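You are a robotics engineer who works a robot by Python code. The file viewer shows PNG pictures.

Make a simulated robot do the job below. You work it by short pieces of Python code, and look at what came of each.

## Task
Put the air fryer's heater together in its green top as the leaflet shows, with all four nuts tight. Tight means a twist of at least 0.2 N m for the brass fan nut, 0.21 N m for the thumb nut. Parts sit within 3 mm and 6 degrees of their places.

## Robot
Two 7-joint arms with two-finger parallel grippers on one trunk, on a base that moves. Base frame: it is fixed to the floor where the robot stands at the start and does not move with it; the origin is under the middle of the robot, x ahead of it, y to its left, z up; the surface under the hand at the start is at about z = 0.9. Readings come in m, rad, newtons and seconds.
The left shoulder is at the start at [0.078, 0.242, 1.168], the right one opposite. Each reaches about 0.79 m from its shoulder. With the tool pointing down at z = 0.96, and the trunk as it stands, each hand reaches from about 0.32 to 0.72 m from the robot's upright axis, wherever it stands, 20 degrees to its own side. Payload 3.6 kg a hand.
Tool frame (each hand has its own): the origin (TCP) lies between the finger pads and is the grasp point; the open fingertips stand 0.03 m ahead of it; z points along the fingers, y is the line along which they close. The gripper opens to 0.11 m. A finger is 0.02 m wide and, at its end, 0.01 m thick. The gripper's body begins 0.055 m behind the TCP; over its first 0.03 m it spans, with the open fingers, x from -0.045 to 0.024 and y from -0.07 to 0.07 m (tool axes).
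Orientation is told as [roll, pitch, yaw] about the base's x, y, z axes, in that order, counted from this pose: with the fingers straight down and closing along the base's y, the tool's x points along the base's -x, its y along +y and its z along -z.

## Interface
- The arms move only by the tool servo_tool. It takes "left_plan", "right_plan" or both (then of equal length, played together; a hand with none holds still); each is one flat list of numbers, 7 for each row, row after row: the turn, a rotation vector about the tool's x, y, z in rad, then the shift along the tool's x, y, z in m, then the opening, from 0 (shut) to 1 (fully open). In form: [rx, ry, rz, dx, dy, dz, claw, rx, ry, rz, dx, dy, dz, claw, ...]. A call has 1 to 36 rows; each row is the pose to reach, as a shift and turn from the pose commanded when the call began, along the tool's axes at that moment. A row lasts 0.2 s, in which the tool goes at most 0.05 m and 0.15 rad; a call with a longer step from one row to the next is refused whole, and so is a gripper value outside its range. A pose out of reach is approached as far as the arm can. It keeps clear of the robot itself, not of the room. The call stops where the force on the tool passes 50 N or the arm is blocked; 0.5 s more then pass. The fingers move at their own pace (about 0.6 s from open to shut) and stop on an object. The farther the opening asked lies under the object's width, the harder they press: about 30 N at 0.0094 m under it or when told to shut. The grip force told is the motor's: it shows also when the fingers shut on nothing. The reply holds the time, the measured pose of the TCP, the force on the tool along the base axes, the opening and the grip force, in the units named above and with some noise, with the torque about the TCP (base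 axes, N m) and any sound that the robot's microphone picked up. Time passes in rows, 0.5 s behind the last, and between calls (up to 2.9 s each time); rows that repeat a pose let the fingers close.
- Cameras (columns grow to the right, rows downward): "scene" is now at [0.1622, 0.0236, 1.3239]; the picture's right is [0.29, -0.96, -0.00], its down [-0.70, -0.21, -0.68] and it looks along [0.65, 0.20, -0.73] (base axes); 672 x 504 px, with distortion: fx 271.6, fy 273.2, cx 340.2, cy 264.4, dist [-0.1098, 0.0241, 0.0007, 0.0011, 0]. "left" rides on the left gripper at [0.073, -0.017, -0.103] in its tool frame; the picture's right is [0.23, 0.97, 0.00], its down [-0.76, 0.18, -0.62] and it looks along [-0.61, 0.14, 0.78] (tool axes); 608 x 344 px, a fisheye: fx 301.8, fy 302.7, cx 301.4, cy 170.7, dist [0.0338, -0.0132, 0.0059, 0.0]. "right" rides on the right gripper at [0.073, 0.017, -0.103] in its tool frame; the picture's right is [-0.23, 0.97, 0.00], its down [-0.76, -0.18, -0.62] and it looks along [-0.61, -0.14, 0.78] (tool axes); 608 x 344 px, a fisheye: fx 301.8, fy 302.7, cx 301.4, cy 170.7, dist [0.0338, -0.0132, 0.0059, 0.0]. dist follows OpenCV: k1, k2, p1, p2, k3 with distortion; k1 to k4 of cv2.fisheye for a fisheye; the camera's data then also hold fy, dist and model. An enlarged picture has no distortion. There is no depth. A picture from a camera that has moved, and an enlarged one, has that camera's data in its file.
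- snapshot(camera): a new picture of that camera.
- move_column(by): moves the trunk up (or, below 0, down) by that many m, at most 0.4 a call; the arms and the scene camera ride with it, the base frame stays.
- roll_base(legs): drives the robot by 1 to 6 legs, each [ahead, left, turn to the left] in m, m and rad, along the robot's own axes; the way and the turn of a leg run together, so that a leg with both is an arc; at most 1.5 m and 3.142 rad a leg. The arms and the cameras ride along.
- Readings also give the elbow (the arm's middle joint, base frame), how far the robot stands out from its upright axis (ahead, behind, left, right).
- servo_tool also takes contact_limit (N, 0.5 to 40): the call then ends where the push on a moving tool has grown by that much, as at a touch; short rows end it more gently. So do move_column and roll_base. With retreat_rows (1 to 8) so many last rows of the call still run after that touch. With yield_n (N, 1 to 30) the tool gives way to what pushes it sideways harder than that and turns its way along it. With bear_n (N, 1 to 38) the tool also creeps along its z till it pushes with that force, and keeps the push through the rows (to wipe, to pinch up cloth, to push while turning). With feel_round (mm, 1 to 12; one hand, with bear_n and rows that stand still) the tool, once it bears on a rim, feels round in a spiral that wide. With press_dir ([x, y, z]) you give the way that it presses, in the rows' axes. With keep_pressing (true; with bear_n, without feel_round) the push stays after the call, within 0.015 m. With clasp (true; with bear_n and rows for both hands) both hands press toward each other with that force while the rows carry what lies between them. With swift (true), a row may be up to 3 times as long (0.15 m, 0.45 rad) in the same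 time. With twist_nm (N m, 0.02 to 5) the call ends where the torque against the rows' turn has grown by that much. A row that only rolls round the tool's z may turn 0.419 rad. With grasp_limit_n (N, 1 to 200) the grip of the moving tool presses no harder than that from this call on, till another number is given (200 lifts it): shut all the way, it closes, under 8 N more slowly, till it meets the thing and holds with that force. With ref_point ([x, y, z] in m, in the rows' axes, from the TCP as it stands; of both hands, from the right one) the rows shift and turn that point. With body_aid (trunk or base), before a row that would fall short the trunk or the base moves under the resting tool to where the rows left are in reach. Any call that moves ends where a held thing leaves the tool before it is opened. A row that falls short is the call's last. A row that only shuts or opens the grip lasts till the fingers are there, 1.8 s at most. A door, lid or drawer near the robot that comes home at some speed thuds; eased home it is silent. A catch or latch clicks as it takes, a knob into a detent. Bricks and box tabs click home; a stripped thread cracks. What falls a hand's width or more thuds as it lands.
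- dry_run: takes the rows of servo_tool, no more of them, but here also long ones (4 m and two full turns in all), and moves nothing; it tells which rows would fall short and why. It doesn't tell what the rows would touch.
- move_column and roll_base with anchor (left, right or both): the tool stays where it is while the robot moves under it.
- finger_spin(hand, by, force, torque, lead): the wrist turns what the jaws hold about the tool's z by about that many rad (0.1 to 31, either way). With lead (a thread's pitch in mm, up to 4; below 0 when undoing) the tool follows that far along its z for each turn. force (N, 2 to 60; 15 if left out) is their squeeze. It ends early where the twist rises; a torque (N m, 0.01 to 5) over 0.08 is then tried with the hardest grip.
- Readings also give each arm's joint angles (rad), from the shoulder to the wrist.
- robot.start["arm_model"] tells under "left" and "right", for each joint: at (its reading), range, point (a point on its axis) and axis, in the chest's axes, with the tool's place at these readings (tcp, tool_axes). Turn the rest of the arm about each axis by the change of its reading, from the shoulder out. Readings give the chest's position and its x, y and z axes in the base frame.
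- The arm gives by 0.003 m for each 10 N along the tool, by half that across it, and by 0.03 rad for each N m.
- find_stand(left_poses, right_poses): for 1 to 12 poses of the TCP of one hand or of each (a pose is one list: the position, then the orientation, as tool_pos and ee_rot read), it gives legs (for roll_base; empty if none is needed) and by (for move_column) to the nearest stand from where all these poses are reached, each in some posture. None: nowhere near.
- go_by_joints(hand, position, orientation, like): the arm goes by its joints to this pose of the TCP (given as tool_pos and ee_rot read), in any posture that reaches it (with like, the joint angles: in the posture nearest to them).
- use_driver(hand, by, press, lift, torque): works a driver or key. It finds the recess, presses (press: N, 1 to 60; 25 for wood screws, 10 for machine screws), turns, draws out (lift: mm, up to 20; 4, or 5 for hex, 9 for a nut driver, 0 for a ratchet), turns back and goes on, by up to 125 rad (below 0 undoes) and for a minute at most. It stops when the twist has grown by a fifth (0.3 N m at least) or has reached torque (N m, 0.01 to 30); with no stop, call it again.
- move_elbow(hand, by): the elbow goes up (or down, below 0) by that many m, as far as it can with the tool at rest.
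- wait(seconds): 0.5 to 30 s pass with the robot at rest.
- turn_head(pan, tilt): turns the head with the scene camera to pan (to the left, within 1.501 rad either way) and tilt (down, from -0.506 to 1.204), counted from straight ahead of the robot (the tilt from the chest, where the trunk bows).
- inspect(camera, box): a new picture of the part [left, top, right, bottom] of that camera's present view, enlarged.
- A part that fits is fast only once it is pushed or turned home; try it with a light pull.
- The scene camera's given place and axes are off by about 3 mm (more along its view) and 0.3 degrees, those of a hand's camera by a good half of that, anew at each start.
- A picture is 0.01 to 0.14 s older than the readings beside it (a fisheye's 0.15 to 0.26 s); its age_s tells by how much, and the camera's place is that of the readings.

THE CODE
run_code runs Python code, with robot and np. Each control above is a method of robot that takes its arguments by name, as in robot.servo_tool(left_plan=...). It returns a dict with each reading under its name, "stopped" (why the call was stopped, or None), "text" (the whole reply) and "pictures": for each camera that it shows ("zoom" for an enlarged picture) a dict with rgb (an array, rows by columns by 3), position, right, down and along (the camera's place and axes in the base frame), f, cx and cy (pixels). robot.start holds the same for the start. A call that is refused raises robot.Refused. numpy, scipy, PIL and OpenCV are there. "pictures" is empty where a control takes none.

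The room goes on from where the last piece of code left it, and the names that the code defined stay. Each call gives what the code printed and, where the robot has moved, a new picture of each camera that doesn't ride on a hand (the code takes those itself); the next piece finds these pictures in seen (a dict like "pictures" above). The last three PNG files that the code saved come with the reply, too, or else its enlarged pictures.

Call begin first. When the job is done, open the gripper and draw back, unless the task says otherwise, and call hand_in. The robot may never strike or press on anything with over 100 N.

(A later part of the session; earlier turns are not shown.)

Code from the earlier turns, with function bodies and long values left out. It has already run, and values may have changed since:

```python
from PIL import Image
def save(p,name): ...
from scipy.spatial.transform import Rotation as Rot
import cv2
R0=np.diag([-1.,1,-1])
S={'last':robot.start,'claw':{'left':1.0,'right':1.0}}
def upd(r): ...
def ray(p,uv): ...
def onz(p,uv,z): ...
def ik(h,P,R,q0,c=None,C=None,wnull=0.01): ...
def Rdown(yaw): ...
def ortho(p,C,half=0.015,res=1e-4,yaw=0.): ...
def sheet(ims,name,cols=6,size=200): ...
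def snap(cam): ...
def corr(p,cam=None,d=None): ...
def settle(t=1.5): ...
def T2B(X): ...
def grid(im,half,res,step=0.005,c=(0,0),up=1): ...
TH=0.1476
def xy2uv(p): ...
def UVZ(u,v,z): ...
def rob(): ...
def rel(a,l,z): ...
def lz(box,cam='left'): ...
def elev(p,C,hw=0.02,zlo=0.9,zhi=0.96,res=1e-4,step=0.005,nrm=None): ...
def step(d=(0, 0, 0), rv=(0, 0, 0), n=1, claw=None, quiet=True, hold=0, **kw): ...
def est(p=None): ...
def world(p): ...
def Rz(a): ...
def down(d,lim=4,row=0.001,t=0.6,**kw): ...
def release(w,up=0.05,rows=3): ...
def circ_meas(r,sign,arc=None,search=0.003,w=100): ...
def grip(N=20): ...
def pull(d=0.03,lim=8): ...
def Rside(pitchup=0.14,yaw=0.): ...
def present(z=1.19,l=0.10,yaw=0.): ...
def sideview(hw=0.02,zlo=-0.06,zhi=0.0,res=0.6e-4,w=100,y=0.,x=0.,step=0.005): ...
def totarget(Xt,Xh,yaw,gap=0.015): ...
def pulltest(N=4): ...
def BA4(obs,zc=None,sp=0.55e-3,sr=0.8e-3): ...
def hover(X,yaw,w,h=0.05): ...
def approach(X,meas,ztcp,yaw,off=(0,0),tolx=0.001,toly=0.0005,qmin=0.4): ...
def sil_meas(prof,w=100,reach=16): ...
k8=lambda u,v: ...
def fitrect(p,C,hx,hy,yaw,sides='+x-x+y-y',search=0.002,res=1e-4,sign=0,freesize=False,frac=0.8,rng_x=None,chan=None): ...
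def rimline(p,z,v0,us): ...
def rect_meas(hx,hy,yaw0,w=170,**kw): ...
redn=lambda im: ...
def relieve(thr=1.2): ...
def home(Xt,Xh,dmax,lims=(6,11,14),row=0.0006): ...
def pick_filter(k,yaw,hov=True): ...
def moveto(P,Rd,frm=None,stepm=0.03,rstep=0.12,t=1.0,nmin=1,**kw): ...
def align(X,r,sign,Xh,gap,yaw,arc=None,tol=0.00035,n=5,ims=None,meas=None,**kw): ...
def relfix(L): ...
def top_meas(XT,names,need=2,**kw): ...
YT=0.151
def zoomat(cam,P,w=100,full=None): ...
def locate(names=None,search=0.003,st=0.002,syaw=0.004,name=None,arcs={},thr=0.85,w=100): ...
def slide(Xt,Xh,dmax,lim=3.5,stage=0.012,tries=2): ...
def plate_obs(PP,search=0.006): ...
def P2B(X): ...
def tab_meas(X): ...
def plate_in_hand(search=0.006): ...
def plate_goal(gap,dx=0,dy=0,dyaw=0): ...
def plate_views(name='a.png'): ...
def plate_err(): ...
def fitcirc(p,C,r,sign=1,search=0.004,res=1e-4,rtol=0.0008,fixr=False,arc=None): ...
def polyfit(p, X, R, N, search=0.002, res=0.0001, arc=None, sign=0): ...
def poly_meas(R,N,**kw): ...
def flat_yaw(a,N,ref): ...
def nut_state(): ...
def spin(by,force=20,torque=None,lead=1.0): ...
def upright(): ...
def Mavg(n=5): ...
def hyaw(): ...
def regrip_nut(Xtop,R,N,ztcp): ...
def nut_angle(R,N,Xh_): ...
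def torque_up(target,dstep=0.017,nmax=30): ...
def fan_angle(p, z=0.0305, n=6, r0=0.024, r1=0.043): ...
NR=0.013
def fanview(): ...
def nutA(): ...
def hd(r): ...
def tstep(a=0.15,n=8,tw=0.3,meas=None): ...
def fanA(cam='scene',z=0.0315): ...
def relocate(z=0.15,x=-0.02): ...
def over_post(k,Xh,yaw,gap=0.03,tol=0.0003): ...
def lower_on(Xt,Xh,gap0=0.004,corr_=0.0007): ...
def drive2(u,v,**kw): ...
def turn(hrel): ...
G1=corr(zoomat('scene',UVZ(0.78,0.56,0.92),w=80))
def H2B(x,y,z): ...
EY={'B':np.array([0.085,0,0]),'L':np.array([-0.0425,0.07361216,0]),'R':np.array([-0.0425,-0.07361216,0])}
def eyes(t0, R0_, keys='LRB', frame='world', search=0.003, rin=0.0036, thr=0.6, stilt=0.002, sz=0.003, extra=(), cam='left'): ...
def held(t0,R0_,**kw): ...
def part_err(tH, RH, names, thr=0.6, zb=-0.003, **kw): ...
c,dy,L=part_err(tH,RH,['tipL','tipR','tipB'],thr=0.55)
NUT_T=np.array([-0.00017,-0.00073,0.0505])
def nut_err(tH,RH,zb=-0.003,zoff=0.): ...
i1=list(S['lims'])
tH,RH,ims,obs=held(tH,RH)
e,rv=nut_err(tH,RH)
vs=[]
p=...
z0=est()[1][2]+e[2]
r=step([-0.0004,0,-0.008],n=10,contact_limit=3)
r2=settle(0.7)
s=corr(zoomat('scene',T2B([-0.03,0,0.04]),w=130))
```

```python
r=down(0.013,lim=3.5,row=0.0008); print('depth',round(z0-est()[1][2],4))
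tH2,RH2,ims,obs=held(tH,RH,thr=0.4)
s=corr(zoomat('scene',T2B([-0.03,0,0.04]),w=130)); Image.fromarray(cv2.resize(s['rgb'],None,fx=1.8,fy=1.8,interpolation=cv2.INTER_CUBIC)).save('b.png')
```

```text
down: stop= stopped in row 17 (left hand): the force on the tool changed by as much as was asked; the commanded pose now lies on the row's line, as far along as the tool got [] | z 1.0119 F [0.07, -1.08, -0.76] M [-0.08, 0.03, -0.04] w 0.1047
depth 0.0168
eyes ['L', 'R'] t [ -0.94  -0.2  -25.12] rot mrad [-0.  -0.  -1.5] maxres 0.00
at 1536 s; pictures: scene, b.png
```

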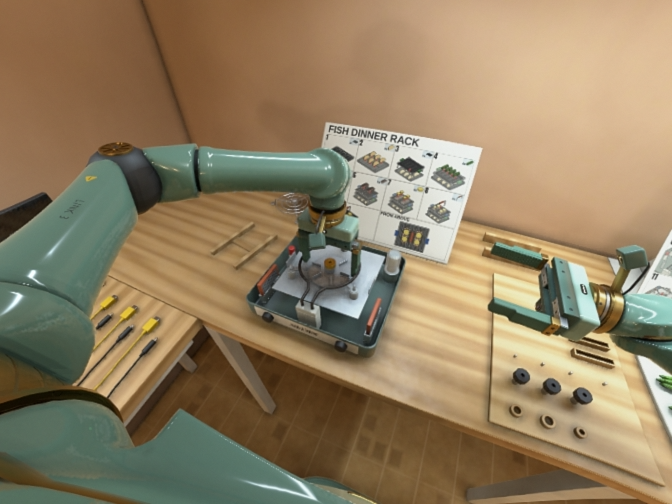

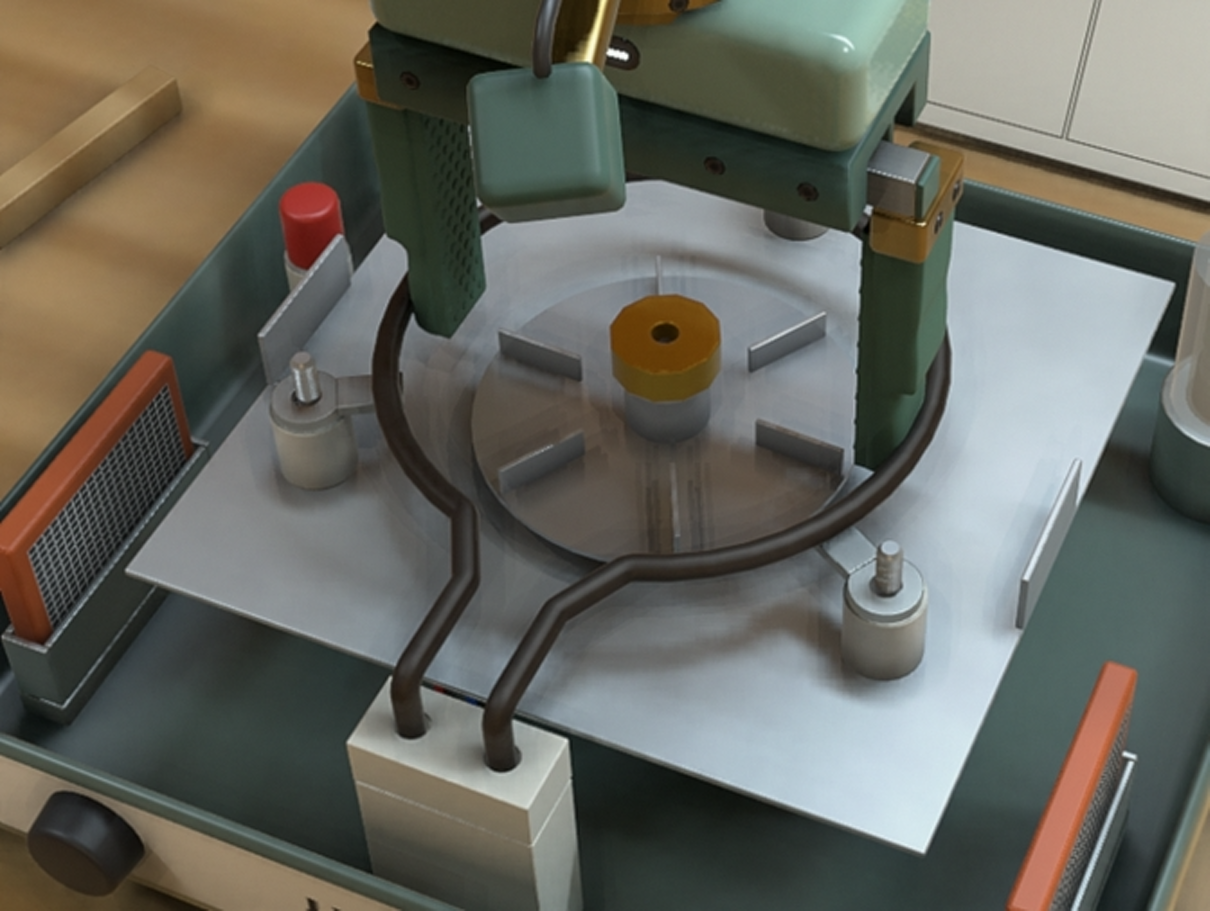

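```python
r=down(0.003,lim=7,row=0.0004); print('depth',round(z0-est()[1][2],4))
step([0,0,0.0005]); r=release(0.097,up=0.05)
moveto(T2B([-0.07,0,0.17]),Rz(YT),t=1.5,claw=1.0)
L=locate(['tipL','tipR','tipB'],search=0.004,st=0.005,syaw=0.01,thr=0.5)
t,R,ims,_=eyes(L['t']+[0,0,0.038],L['R'],'LRB',rin=0.0082,thr=0.4,stilt=0.02,search=0.002)
print('heater in T',((t-L['t'])@L['R']*1e3).round(2),(Rot.from_matrix(L['R'].T@R).as_rotvec()*1e3).round(1))
sheet(ims,'a.png',size=300)
s=corr(zoomat('scene',T2B([-0.02,0,0.03]),w=140)); Image.fromarray(cv2.resize(s['rgb'],None,fx=1.6,fy=1.6,interpolation=cv2.INTER_CUBIC)).save('b.png')
G2=corr(zoomat('scene',UVZ(0.78,0.56,0.92),w=80)); save(G2,'c.png')
```

```text
down: stop= None [] | z 1.0116 F [0.75, 1.8, 5.52] M [-0.1, 0.09, -0.03] w 0.1047
depth 0.0171
released None 0.0974 []
locate ['tipL', 'tipR'] t [0.4841 0.3909 0.9477] shift mm [ 0.96  0.22 -0.77] sdz 0.13 tilt/yaw mrad [-0.  -0.1 -1.1] maxres 0.00
eyes ['L', 'R', 'B'] t [483.37 391.26 986.92] rot mrad [  1.5   1.2 153.5] maxres 0.00
heater in T [-0.63  0.44 39.19] [1.6 1.1 3.6]
at 1546 s; pictures: scene, a.png, b.png, c.png
```

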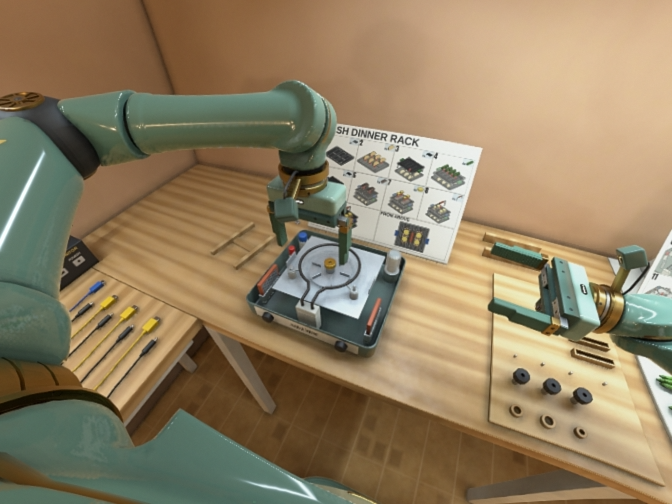

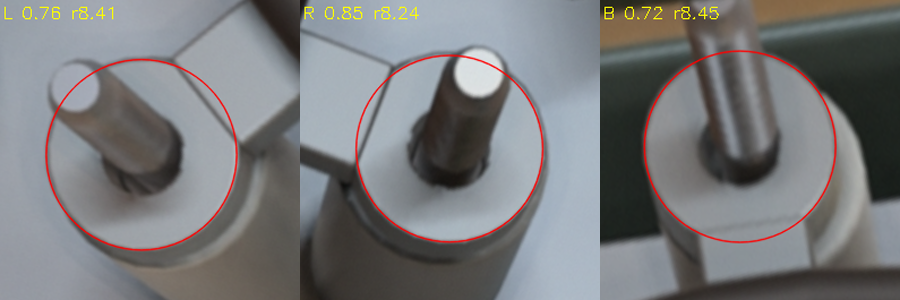

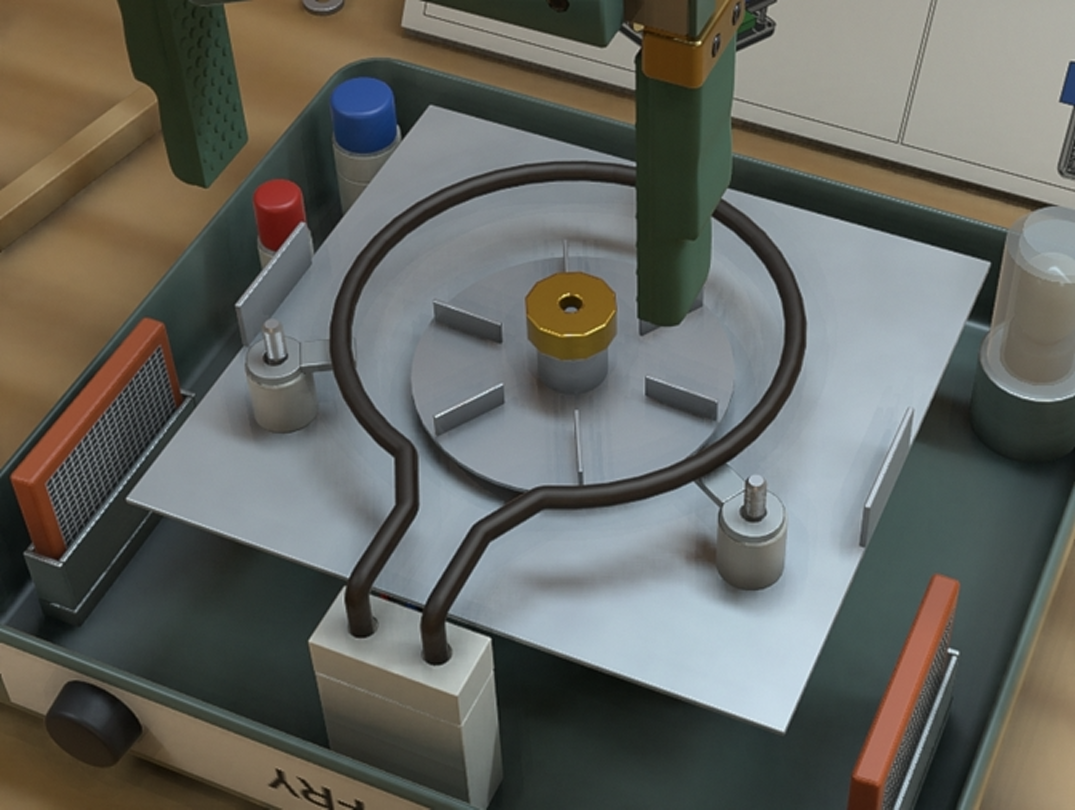

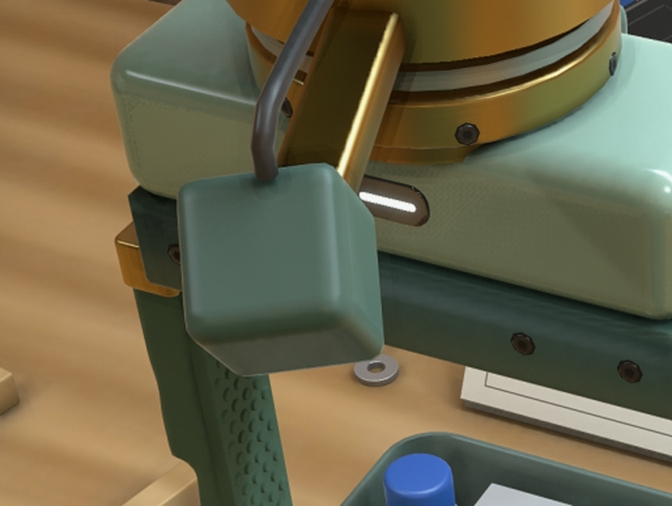

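```python
GE=onz(G1,np.array([[154,202.],[373,368],[503,171]]),0.903); GC=GE.mean(0)
print([xy2uv(g).round(4) for g in GE],xy2uv(GC),[round(np.linalg.norm(GE[i]-GE[(i+1)%3]),4) for i in range(3)],[round(np.degrees(np.arctan2(*(g-GC)[1::-1])-TH),1) for g in GE])
o=np.array(G1['position']); d=ray(G1,np.array([[341,177.]]))[0]; t_=((GC-o)[:2]@d[:2])/(d[:2]@d[:2]); print('knob top',o+t_*d-GC*[1,1,0])
moveto(rel(0.45,0.12,1.16),Rz(YT),t=1)
s=corr(snap('scene'),'scene'); G3=corr(zoomat('scene',UVZ(0.78,0.48,1.0),w=170)); save(G3,'a.png')
Image.fromarray(grid(elev(G1,GC,0.1,0.89,0.97,2e-4,step=0.01),0,1,step=1) if False else elev(G1,GC,0.1,0.89,0.97,2e-4,step=0.01)).save('b.png')
print('leaflet corner',xy2uv(onz(G1,np.array([[463,408.]]),0.9)))
```

```text
[array([0.8032, 0.6593]), array([0.7425, 0.5256]), array([0.8892, 0.5397])] [0.8116114  0.57486799] [np.float64(0.1469), np.float64(0.1474), np.float64(0.1473)] [np.float64(95.7), np.float64(-144.5), np.float64(-24.4)]
knob top [-7.55872211e-05  9.86855784e-05  9.33666748e-01]
leaflet corner [0.73903474 0.48588543]
at 1548 s; pictures: scene, a.png, b.png
```

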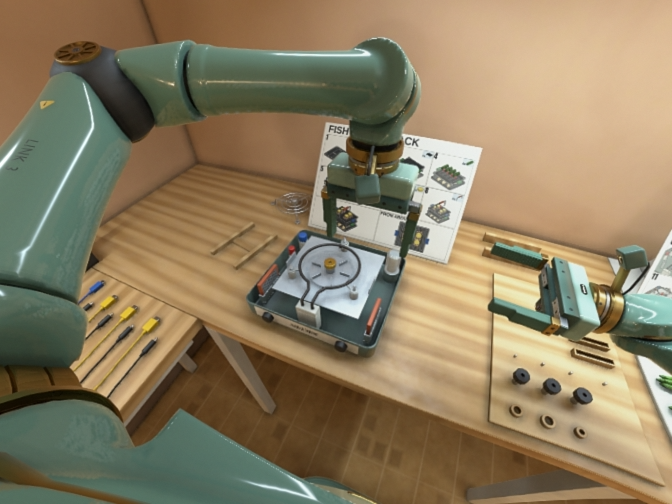

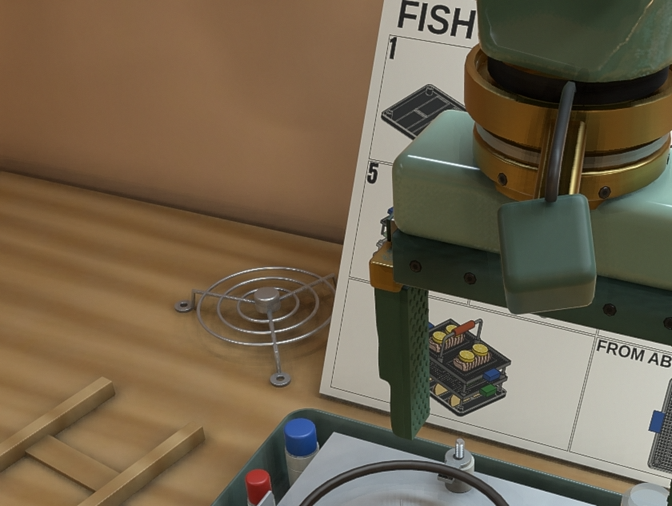

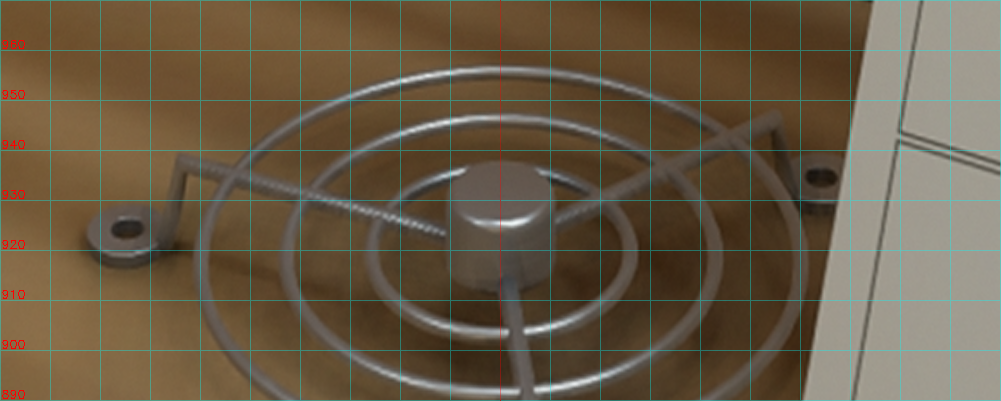

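```python
print('wall corner',xy2uv(onz(s,np.array([[197,164.],[100,262]]),0.9).T))
G3a=corr(lz([290,100,370,160],'scene')) if False else lz([290,100,370,160],'scene')
moveto(rel(0.42,0.22,1.18),Rz(rob()[2]-0.9),t=0,claw=0.036/0.11)
drive2(0.06,0.18); turn(-0.3); drive2(0.12,0.19); drive2(0.18,0.19)
upd(robot.turn_head(pan=0.85,tilt=0.65)); settle(0.5)
G4=corr(snap('scene'),'scene'); save(G3a,'a.png')
```

```text
wall corner [[0.94389228 0.35718732]
 [1.16172076 0.97996668]]
drive -> [0.0636 0.1844] -0.003 dist 0.088 took 1.7 None []
turn -> [0.066  0.1824] -0.291 took 1.4 None []
drive -> [0.1209 0.1876] -0.287 dist 0.054 took 1.4 None []
drive -> [0.1752 0.192 ] -0.289 dist 0.059 took 1.7 None []
at 1558 s; pictures: scene, a.png
```

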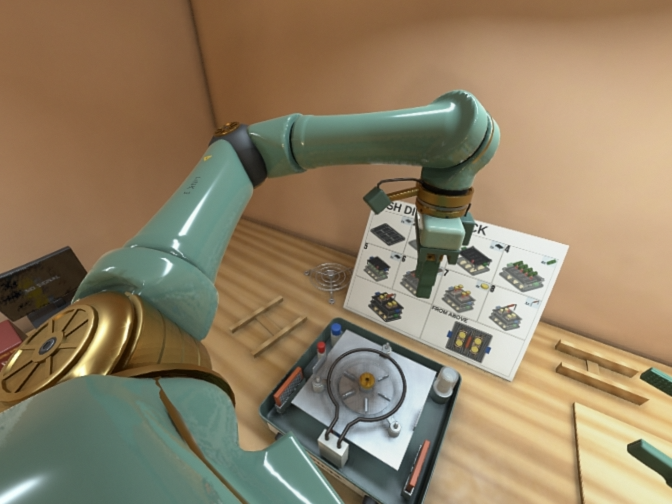

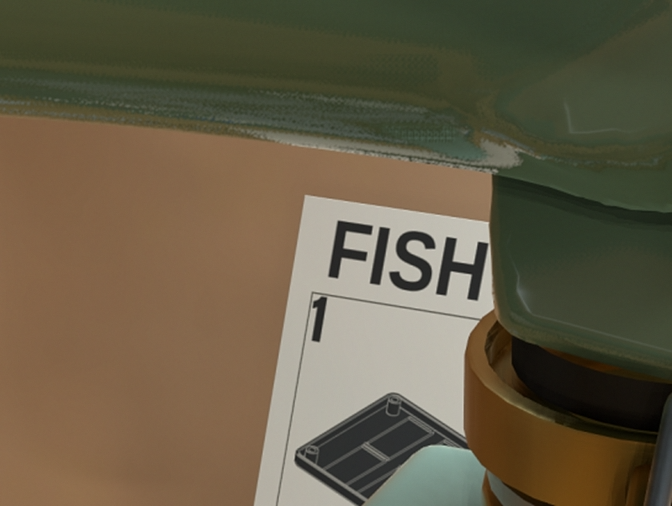

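```python
rr=ray(G4,np.array([[344,308.],[370,212]])); nrm=np.cross(rr[0],rr[1]); o4=np.array(G4['position']); o3=np.array(G3a['position']); d3=ray(G3a,np.array([[305,195.]]))[0]
Xc=o3+d3*((o4-o3)@nrm)/(d3@nrm); print('top-left corner',xy2uv(Xc),Xc[2],'bottom',xy2uv(onz(G4,np.array([[344,308.]]),0.9)))
YG=TH+np.radians(-84.4); q=np.array(S['last']['left_joint angles'])
for P in (UVZ(0.62,0.58,1.17),np.r_[GC[:2],1.10],np.r_[GC[:2],0.9545]):
    q,e,m=ik('left',P,Rdown(YG),q); print(q.round(2),round(e,4),round(m,2))
moveto(UVZ(0.64,0.585,1.17),Rz(YG),t=0.5); print(S['last']['left_joint angles'],xy2uv(S['last']['left_elbow']),S['last']['left_elbow'][2])
```

```text
top-left corner [0.92216063 0.50398899] 1.1519744226831525 bottom [0.74092784 0.48475357]
[ 0.76  1.84 -0.5   1.98  2.52 -2.04 -0.23] 0.0005 0.34
[-0.9   2.13  0.66  1.11  2.51 -1.63 -0.78] 0.0001 0.25
[-1.15  2.33  0.28  1.03  2.77 -1.07 -1.17] 0.0006 0.0
[1.906, 1.63, -1.463, 1.887, 2.621, -2.456, 0.037] [0.39468741 0.7071443 ] 1.2626
at 1561 s; pictures: scene
```

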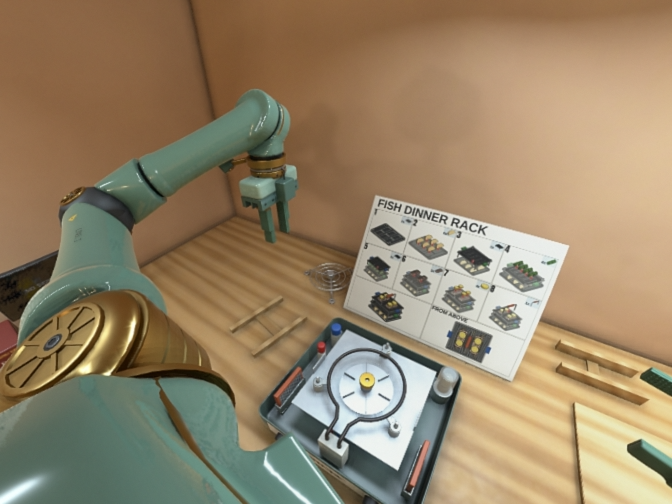

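```python
def dry(P,Rd):
    Rh,th=est(); d=R0@(Rh.T@(np.array(P)-th)); rv=R0@Rot.from_matrix(Rh.T@Rd).as_rotvec()
    r=robot.dry_run(left_plan=[float(v) for v in np.r_[rv,d,S['claw']['left']]]); print(r['text'][:400])
dry(np.r_[GC[:2],0.9545],Rz(YG))
def G2B(x,y,z): return np.r_[(GC+Rz(YG)@[x,y,0])[:2],z]
r=moveto(G2B(-0.06,0,1.10),Rz(YG),t=1.5,stepm=0.02); print(S['last']['left_joint angles'])
YGd=YG+np.pi/3   # the guard's own axes: eye B at 60 degrees in the hand
t,R,ims,_=eyes(np.r_[GC[:2],0.903],Rz(YGd),'BLR',rin=0.0037,stilt=0.01,search=0.004)
z=world(corr(zoomat('left',G2B(0,0,0.91),w=260))); Image.fromarray(grid(ortho(z,G2B(0,0,0.92),0.11,2.5e-4,yaw=YG),0.11,2.5e-4,step=0.01)).save('b.png')
sheet(ims,'a.png',size=260)
```

```text
every row is in reach
[1.724, 1.185, -1.543, 1.002, 2.225, -2.032, -0.691]
eyes ['L', 'R'] t [717.34 688.34 903.08] rot mrad [-1.000e-01  1.000e-01 -2.822e+02] maxres 0.00
at 1565 s; pictures: scene, b.png, a.png
```

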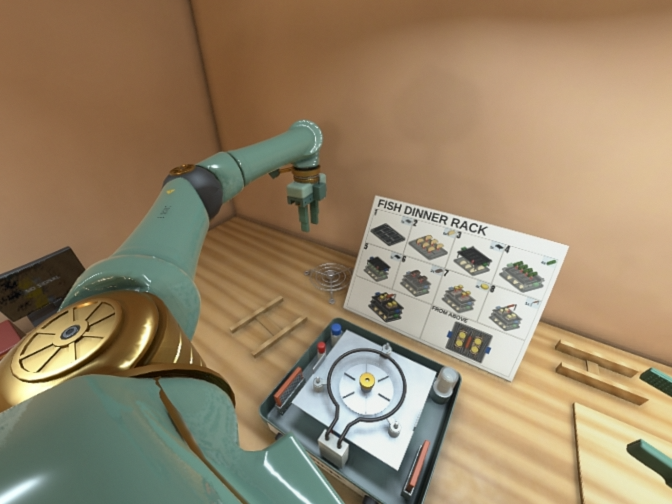

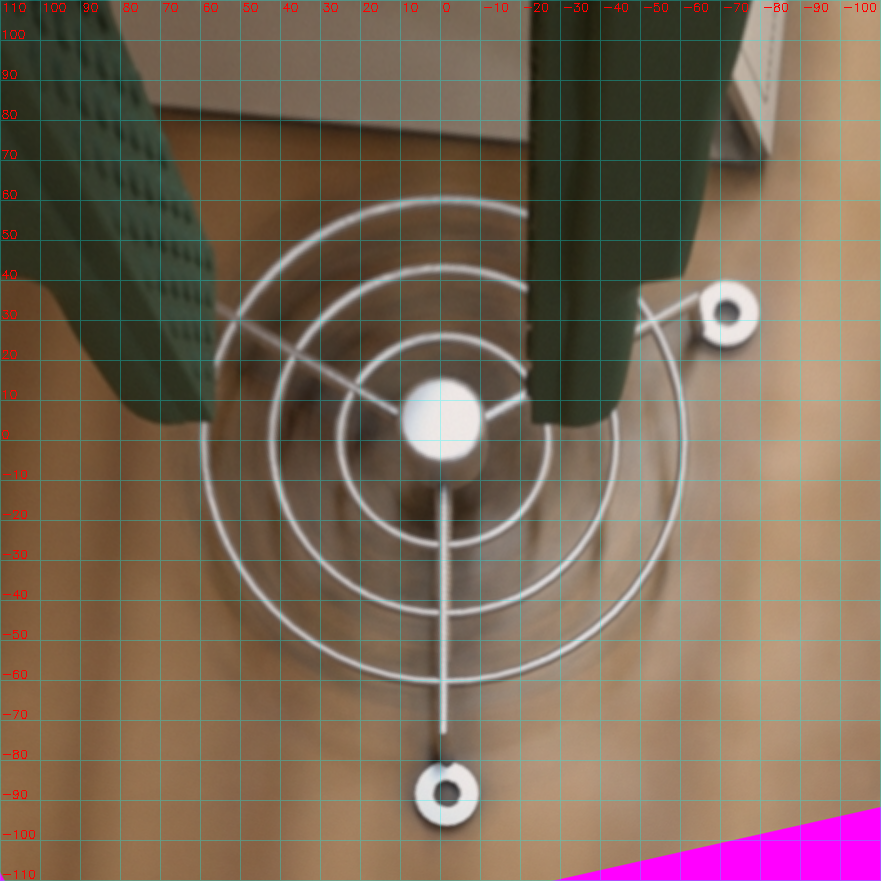

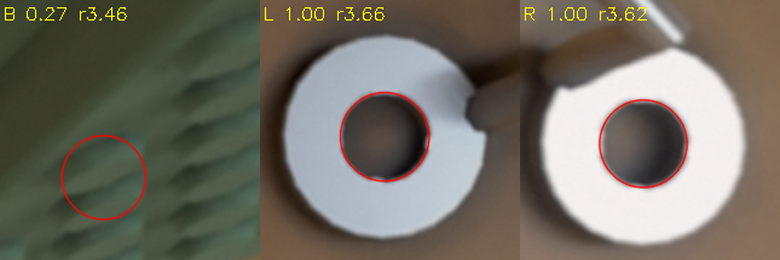

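```python
GC=t.copy(); YGd=np.arctan2(R[1,0],R[0,0]); YG=YGd-np.pi/3
r=moveto(G2B(-0.012,0,1.05),Rz(YG),t=0,stepm=0.01,contact_limit=3,claw=0.034/0.11)
if not r['stopped']: r=moveto(G2B(0,0,0.985),Rz(YG),t=1.2,stepm=0.005,contact_limit=3)
print(r['left_mean force'],r['left_joint angles'])
t,R,ims,_=eyes(GC,Rz(YGd),'BR',rin=0.0037); Rh,th=S['frm']; print('in hand',((t-th)@Rh*1e3).round(2),(Rot.from_matrix(Rh.T@R).as_rotvec()-[0,0,np.pi/3]).round(4))
sheet(ims,'a.png',size=260)
s=corr(zoomat('scene',G2B(0.02,0,1.02),w=170)); save(s,'b.png')
p=corr(snap('left'),'left'); Image.fromarray(cv2.resize(p['rgb'],None,fx=2,fy=2,interpolation=cv2.INTER_CUBIC)).save('c.png')
```

```text
[0.03, -0.04, 0.02] [1.463, 1.101, -1.543, 1.061, 2.072, -1.677, -0.712]
too few eyes 1
Traceback (most recent call last):
  File "code173", line 6, in <module>
    t,R,ims,_=eyes(GC,Rz(YGd),'BR',rin=0.0037); Rh,th=S['frm']; print('in hand',((t-th)@Rh*1e3).round(2),(Rot.from_matrix(Rh.T@R).as_rotvec()-[0,0,np.pi/3]).round(4))
                                                                                  ~^~~
TypeError: unsupported operand type(s) for -: 'NoneType' and 'float'
at 1573 s; pictures: scene, 2944_zoom.png, 2945_zoom.png
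```

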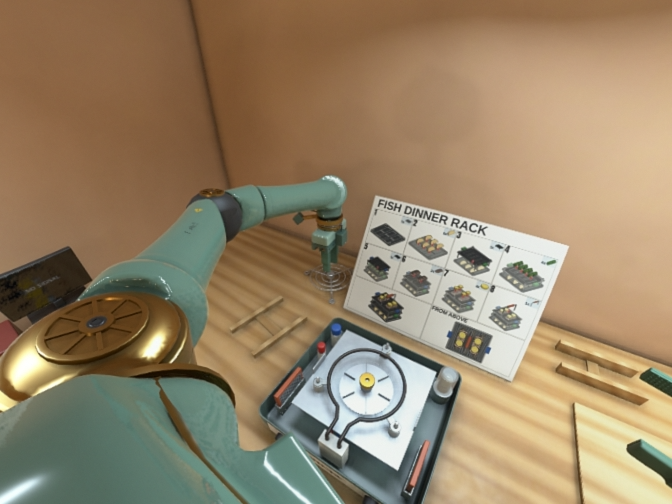

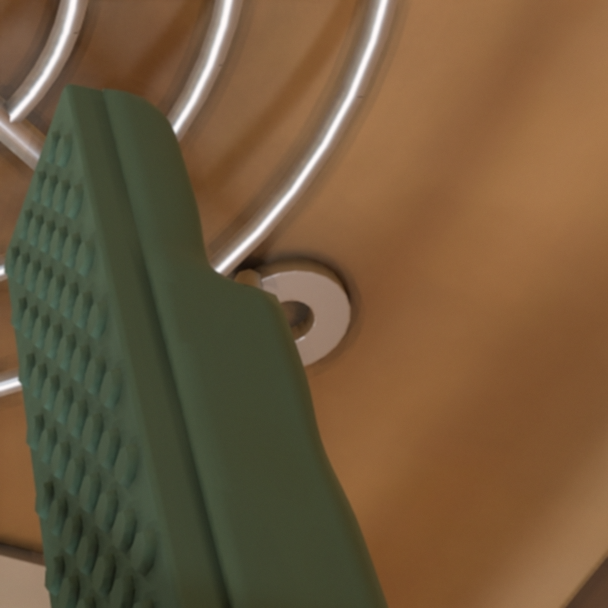

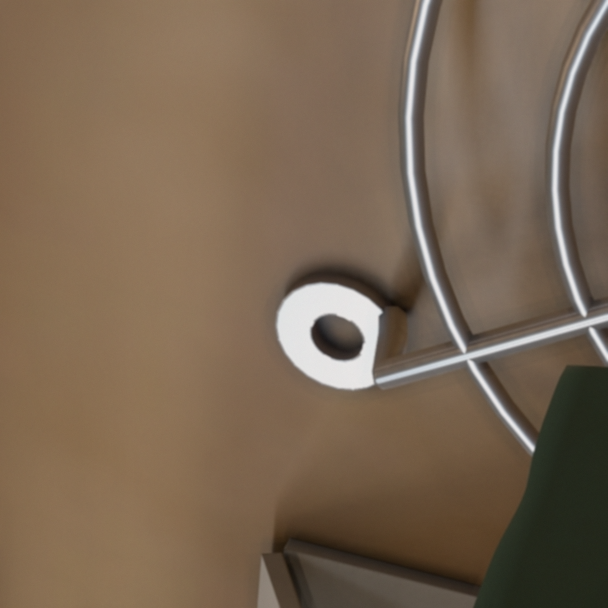

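```python
r=moveto(G2B(0,0,0.9545),Rz(YG),t=1.2,stepm=0.003,contact_limit=3); print(r['left_mean force'])
def heldG(t0,R0_,**kw):
    return eyes(t0,R0_,'BR',frame='hand',rin=0.0037,**kw)
tG,RG,ims,_=heldG(np.array([0,0,-0.0515]),Rz(np.pi/3))
sheet(ims,'a.png',size=260)
s=corr(zoomat('scene',G2B(0.02,0,1.0),w=170)); save(s,'b.png')
p=corr(snap('left'),'left'); Image.fromarray(cv2.resize(p['rgb'],None,fx=2,fy=2,interpolation=cv2.INTER_CUBIC)).save('c.png')
```

```text
[-0.02, 0.25, 0.06]
eyes ['B', 'R'] t [  0.5   -0.   -50.06] rot mrad [  -0.    -0.  1047.2] maxres 0.00
at 1577 s; pictures: scene, a.png, b.png, c.png
```

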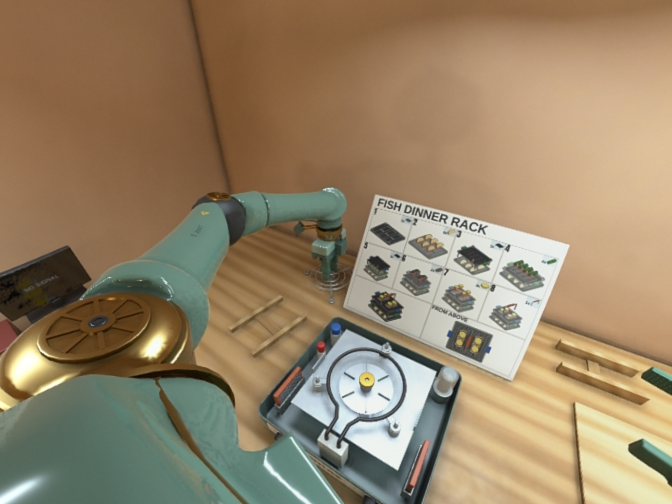

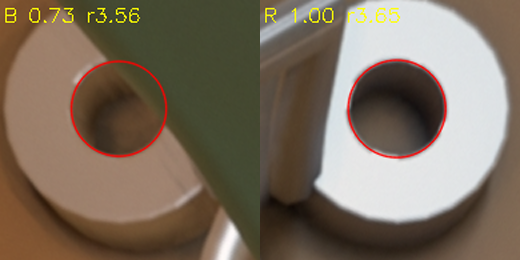

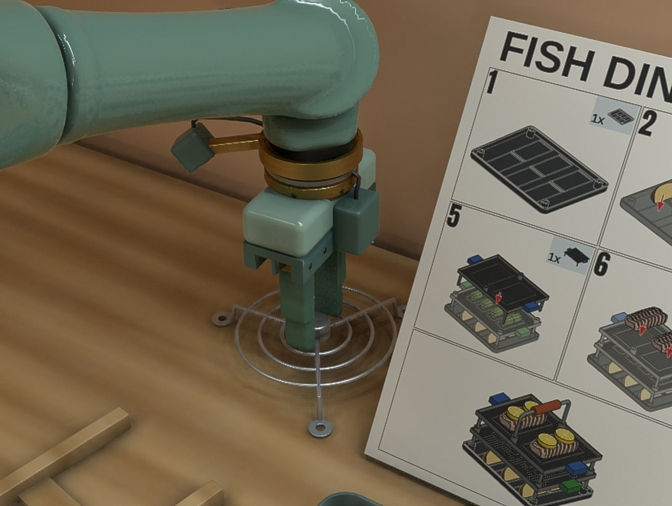

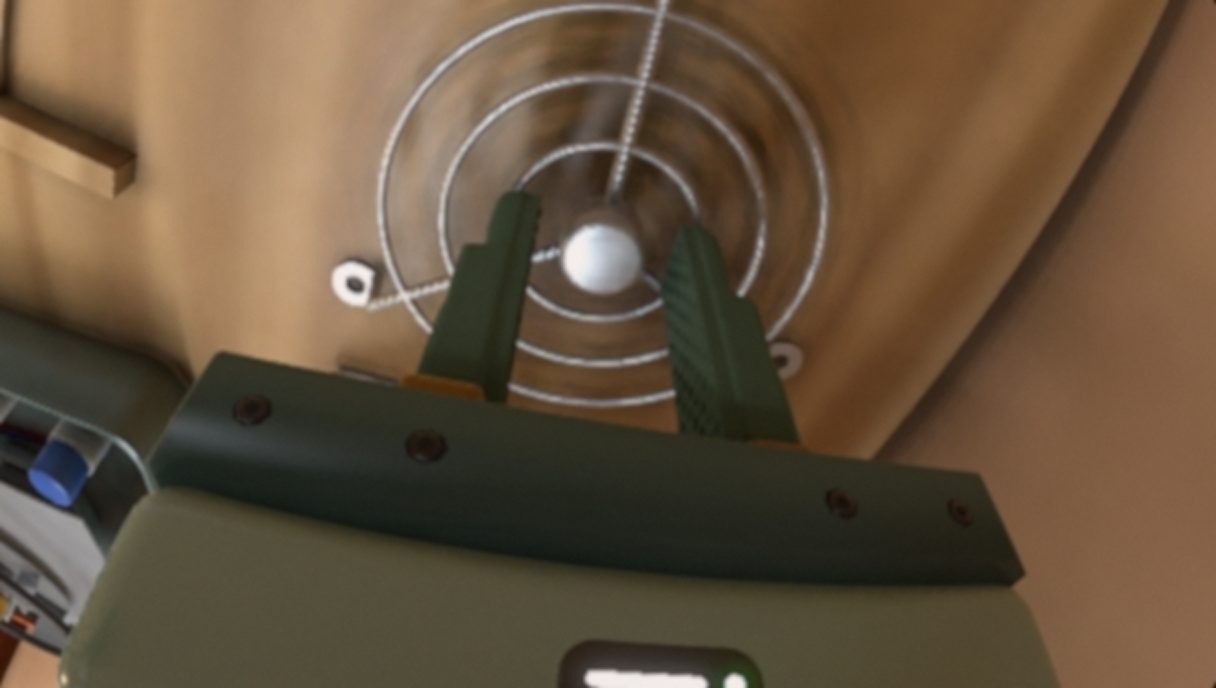

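```python
grip(25); r=pull(0.02,lim=6)
tG,RG,ims,_=heldG(tG,RG)
if r['left_mean force'][2]<-0.15 or True:
    r=step([-0.035,0,0.03],n=8,contact_limit=4); print(r['stopped'])
    r=moveto(UVZ(0.78,0.61,1.13),Rz(YG),t=0,stepm=0.02)
    r=moveto(UVZ(0.60,0.58,1.15),Rz(YG+0.3),t=1,stepm=0.025); print(r['left_joint angles'],r['left_mean force'])
    tG,RG,ims2,_=heldG(tG,RG); sheet(ims+ims2,'a.png',size=260)
```

```text
grip w 0.0206 N 23.6 F [0.13, 0.23, 0.08] M [-0.03, 0.01, -0.01]
lift None [] w 0.0206 F [-0.33, 0.26, -0.58] M [-0.01, 0.03, 0.0]
eyes ['B', 'R'] t [  0.32  -0.17 -49.73] rot mrad [  -0.    -0.  1050.5] maxres 0.00
None
[1.876, 1.751, -1.464, 2.066, 2.59, -2.379, 0.34] [0.22, 0.0, -0.52]
eyes ['B', 'R'] t [  0.48  -0.27 -49.85] rot mrad [  -0.    -0.  1051.4] maxres 0.00
at 1588 s; pictures: scene, a.png
```

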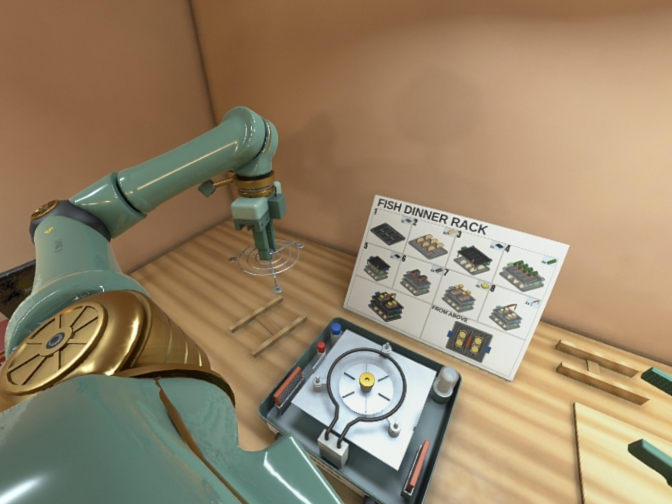

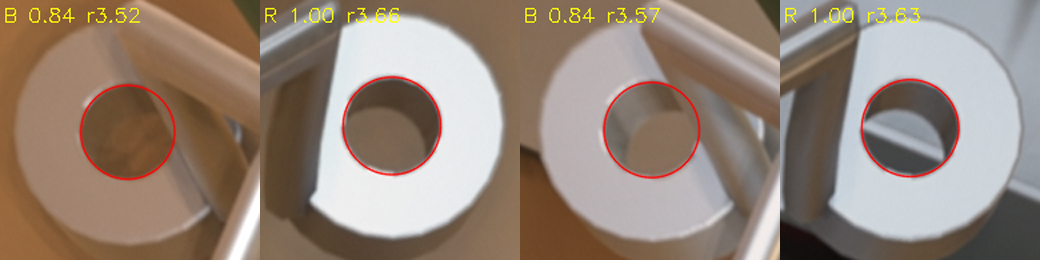

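```python
YP_=YT-np.pi/3
moveto(rel(0.43,0.24,1.16),Rz(YP_-0.3),t=0,stepm=0.03)
drive2(0.04,0.12); turn(0); upd(robot.turn_head(pan=0.4,tilt=0.8))
moveto(T2B([0,0,0.052+0.053+0.05]),Rz(YP_),t=1.3,stepm=0.02)
tG,RG,ims,obs=heldG(tG,RG)
t2,R2,ims2,_=eyes(tG,RG,'BLR',frame='hand',rin=0.0036,cam='scene',stilt=0.05,sz=0.01,search=0.004)
o=part_err(tG,RG,['tipL','tipR','tipB'],thr=0.55)
sheet(ims+ims2+S['lims'],'a.png',size=200,cols=8)
p=corr(snap('left'),'left'); Image.fromarray(cv2.resize(p['rgb'],None,fx=2,fy=2,interpolation=cv2.INTER_CUBIC)).save('c.png')
```

```text
drive -> [0.0406 0.1229] -0.291 dist 0.153 took 1.9 None []
turn -> [0.0382 0.1201] 0.003 took 1.2 None []
eyes ['B', 'R'] t [  0.25  -0.1  -49.57] rot mrad [  -0.    -0.  1050.7] maxres 0.00
eyes ['B', 'L', 'R'] t [ -0.69   1.83 -49.48] rot mrad [  -1.6    4.6 1051.1] maxres 0.00
locate ['tipR', 'tipB'] t [0.4833 0.3908 0.9496] shift mm [0.22 0.12 1.09] sdz 0.12 tilt/yaw mrad [-0.2  0.1  2. ] maxres 0.00
 err mm {'B': [0.67, 0.25, -50.3], 'L': [0.42, -0.18, -49.98], 'R': [0.91, -0.18, -49.73]} rot mrad [-1.7  3.6  3.4] n 2
at 1598 s; pictures: scene, a.png, c.png
```

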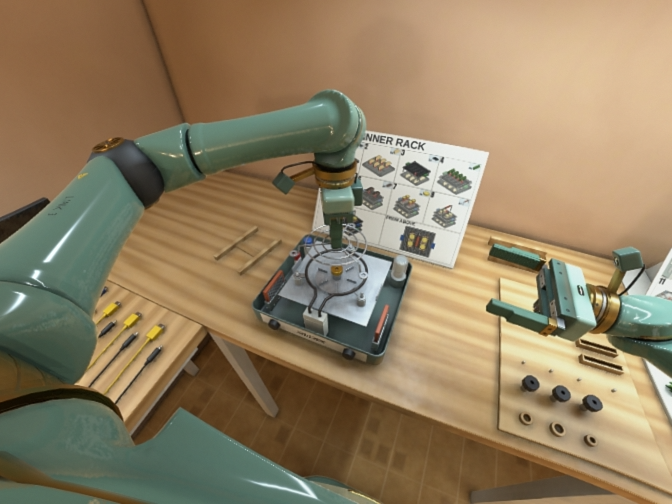

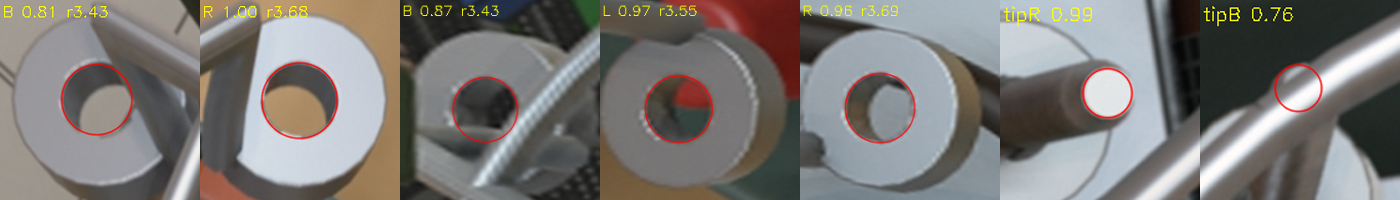

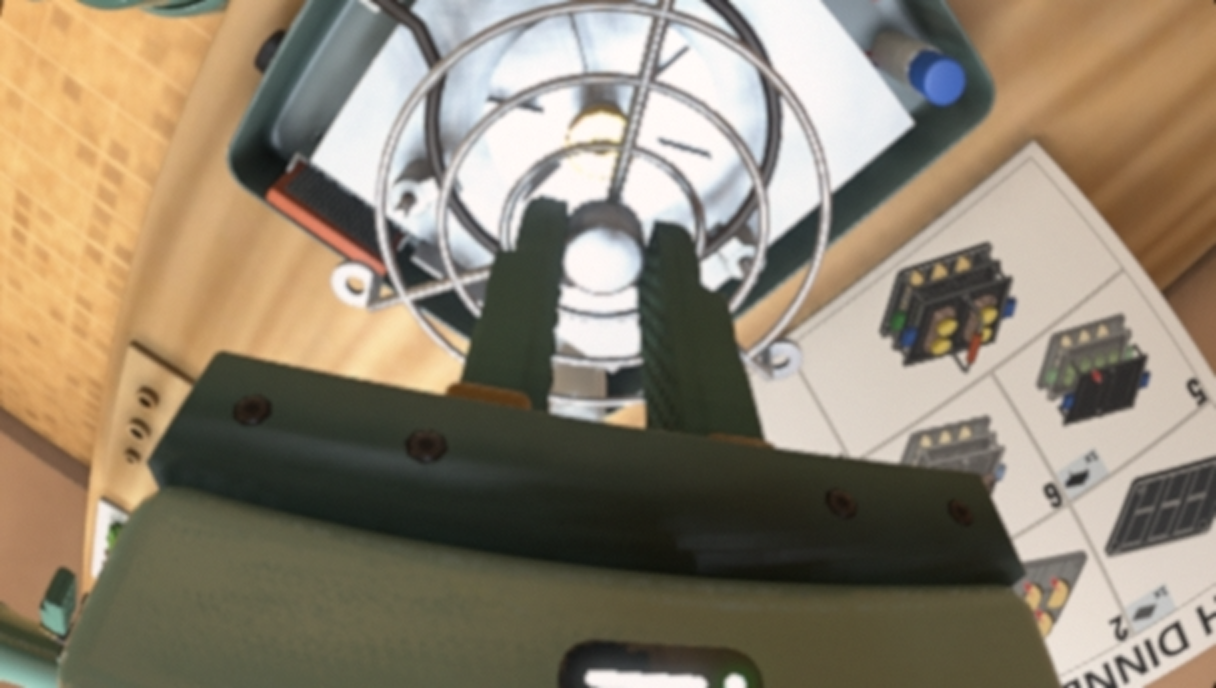

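```python
c,dy,L=o
def stepT(e,**kw):
    Rh,_=est(); d=Rh.T@(Rz(YT)@np.array(e)); return step(d,n=max(2,int(np.ceil(np.linalg.norm(d)/0.003))),contact_limit=3,**kw)
r=stepT([c[0]*0.7,c[1]*0.7,c[2]+0.019]); print(r['stopped']); settle(1)
tG,RG,ims,obs=heldG(tG,RG)
o=part_err(tG,RG,['tipR','tipB'],thr=0.6); i1=list(S['lims'])
sheet(ims+i1,'a.png',size=260)
```

```text
None
eyes ['B', 'R'] t [  0.43  -0.27 -49.8 ] rot mrad [  -0.    -0.  1051.8] maxres 0.00
locate ['tipR', 'tipB'] t [0.4836 0.3908 0.948 ] shift mm [ 0.46  0.13 -0.48] sdz 0.11 tilt/yaw mrad [ 0.2 -0.1 -1.4] maxres 0.00
 err mm {'B': [-0.4, 1.42, -19.69], 'L': [-0.37, 1.48, -19.41], 'R': [-0.44, 1.47, -19.12]} rot mrad [-1.9  3.3 -0.4] n 2
at 1602 s; pictures: scene, a.png
```

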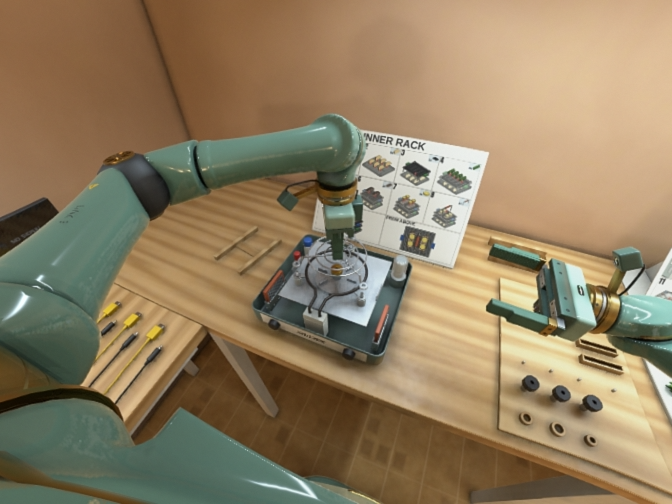

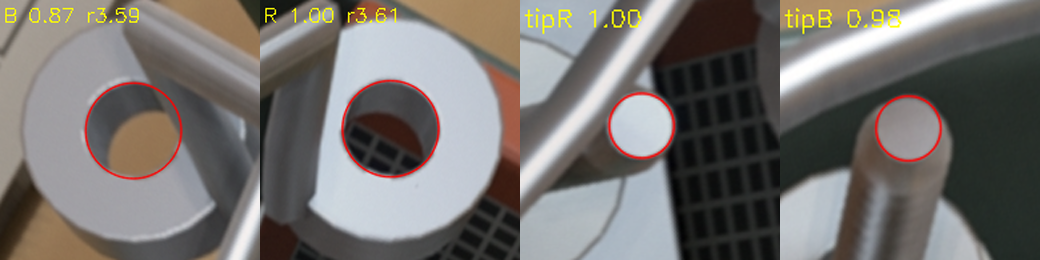

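```python
c,dy,L=o; LG=L
r=stepT([c[0]*0.8,c[1]*0.8,c[2]+0.0105]); print(r['stopped']); settle(1)
def err_read(tG,RG,L):
    Rh,th=est(); return (L['t']+[0,0,0.052]-(th+Rh@(tG+RG@[0,0,-0.003])))@Rz(YT), Rot.from_matrix((Rh@RG).T@L['R']).as_rotvec()
e,rv=err_read(tG,RG,LG); print((e*1e3).round(2),(rv*1e3).round(1))
r=stepT([e[0]*0.5,e[1]*0.5,e[2]+0.0012]); print(r['stopped']); settle(1)
e,rv=err_read(tG,RG,LG); print((e*1e3).round(2),(rv*1e3).round(1))
tG,RG,ims,obs=heldG(tG,RG); vs=[]
for k,p,uv in obs:
    X=tG+RG@(EY[k]+[0,0,-0.003])+[0,0,e[2]]
    im=ortho(p,X,0.008,0.4e-4,yaw=np.pi/3); n=im.shape[0]//2; cv2.circle(im,(n,n),50,(255,0,0),1,cv2.LINE_AA); vs.append(grid(im,0.008,0.4e-4,step=0.002))
sheet(vs,'a.png',size=500,cols=2)
s=corr(zoomat('scene',T2B([-0.0,0,0.045]),w=120)); Image.fromarray(cv2.resize(s['rgb'],None,fx=1.8,fy=1.8,interpolation=cv2.INTER_CUBIC)).save('b.png')
```

```text
None
[ -0.4    0.18 -11.14] [-1.5  3.4 -1.2]
None
[ 1.04  0.29 -0.47] [-2.4  3.2 -0.1]
eyes ['B', 'R'] t [  0.45  -0.22 -49.83] rot mrad [  -0.    -0.  1051.5] maxres 0.00
at 1606 s; pictures: scene, a.png, b.png
```

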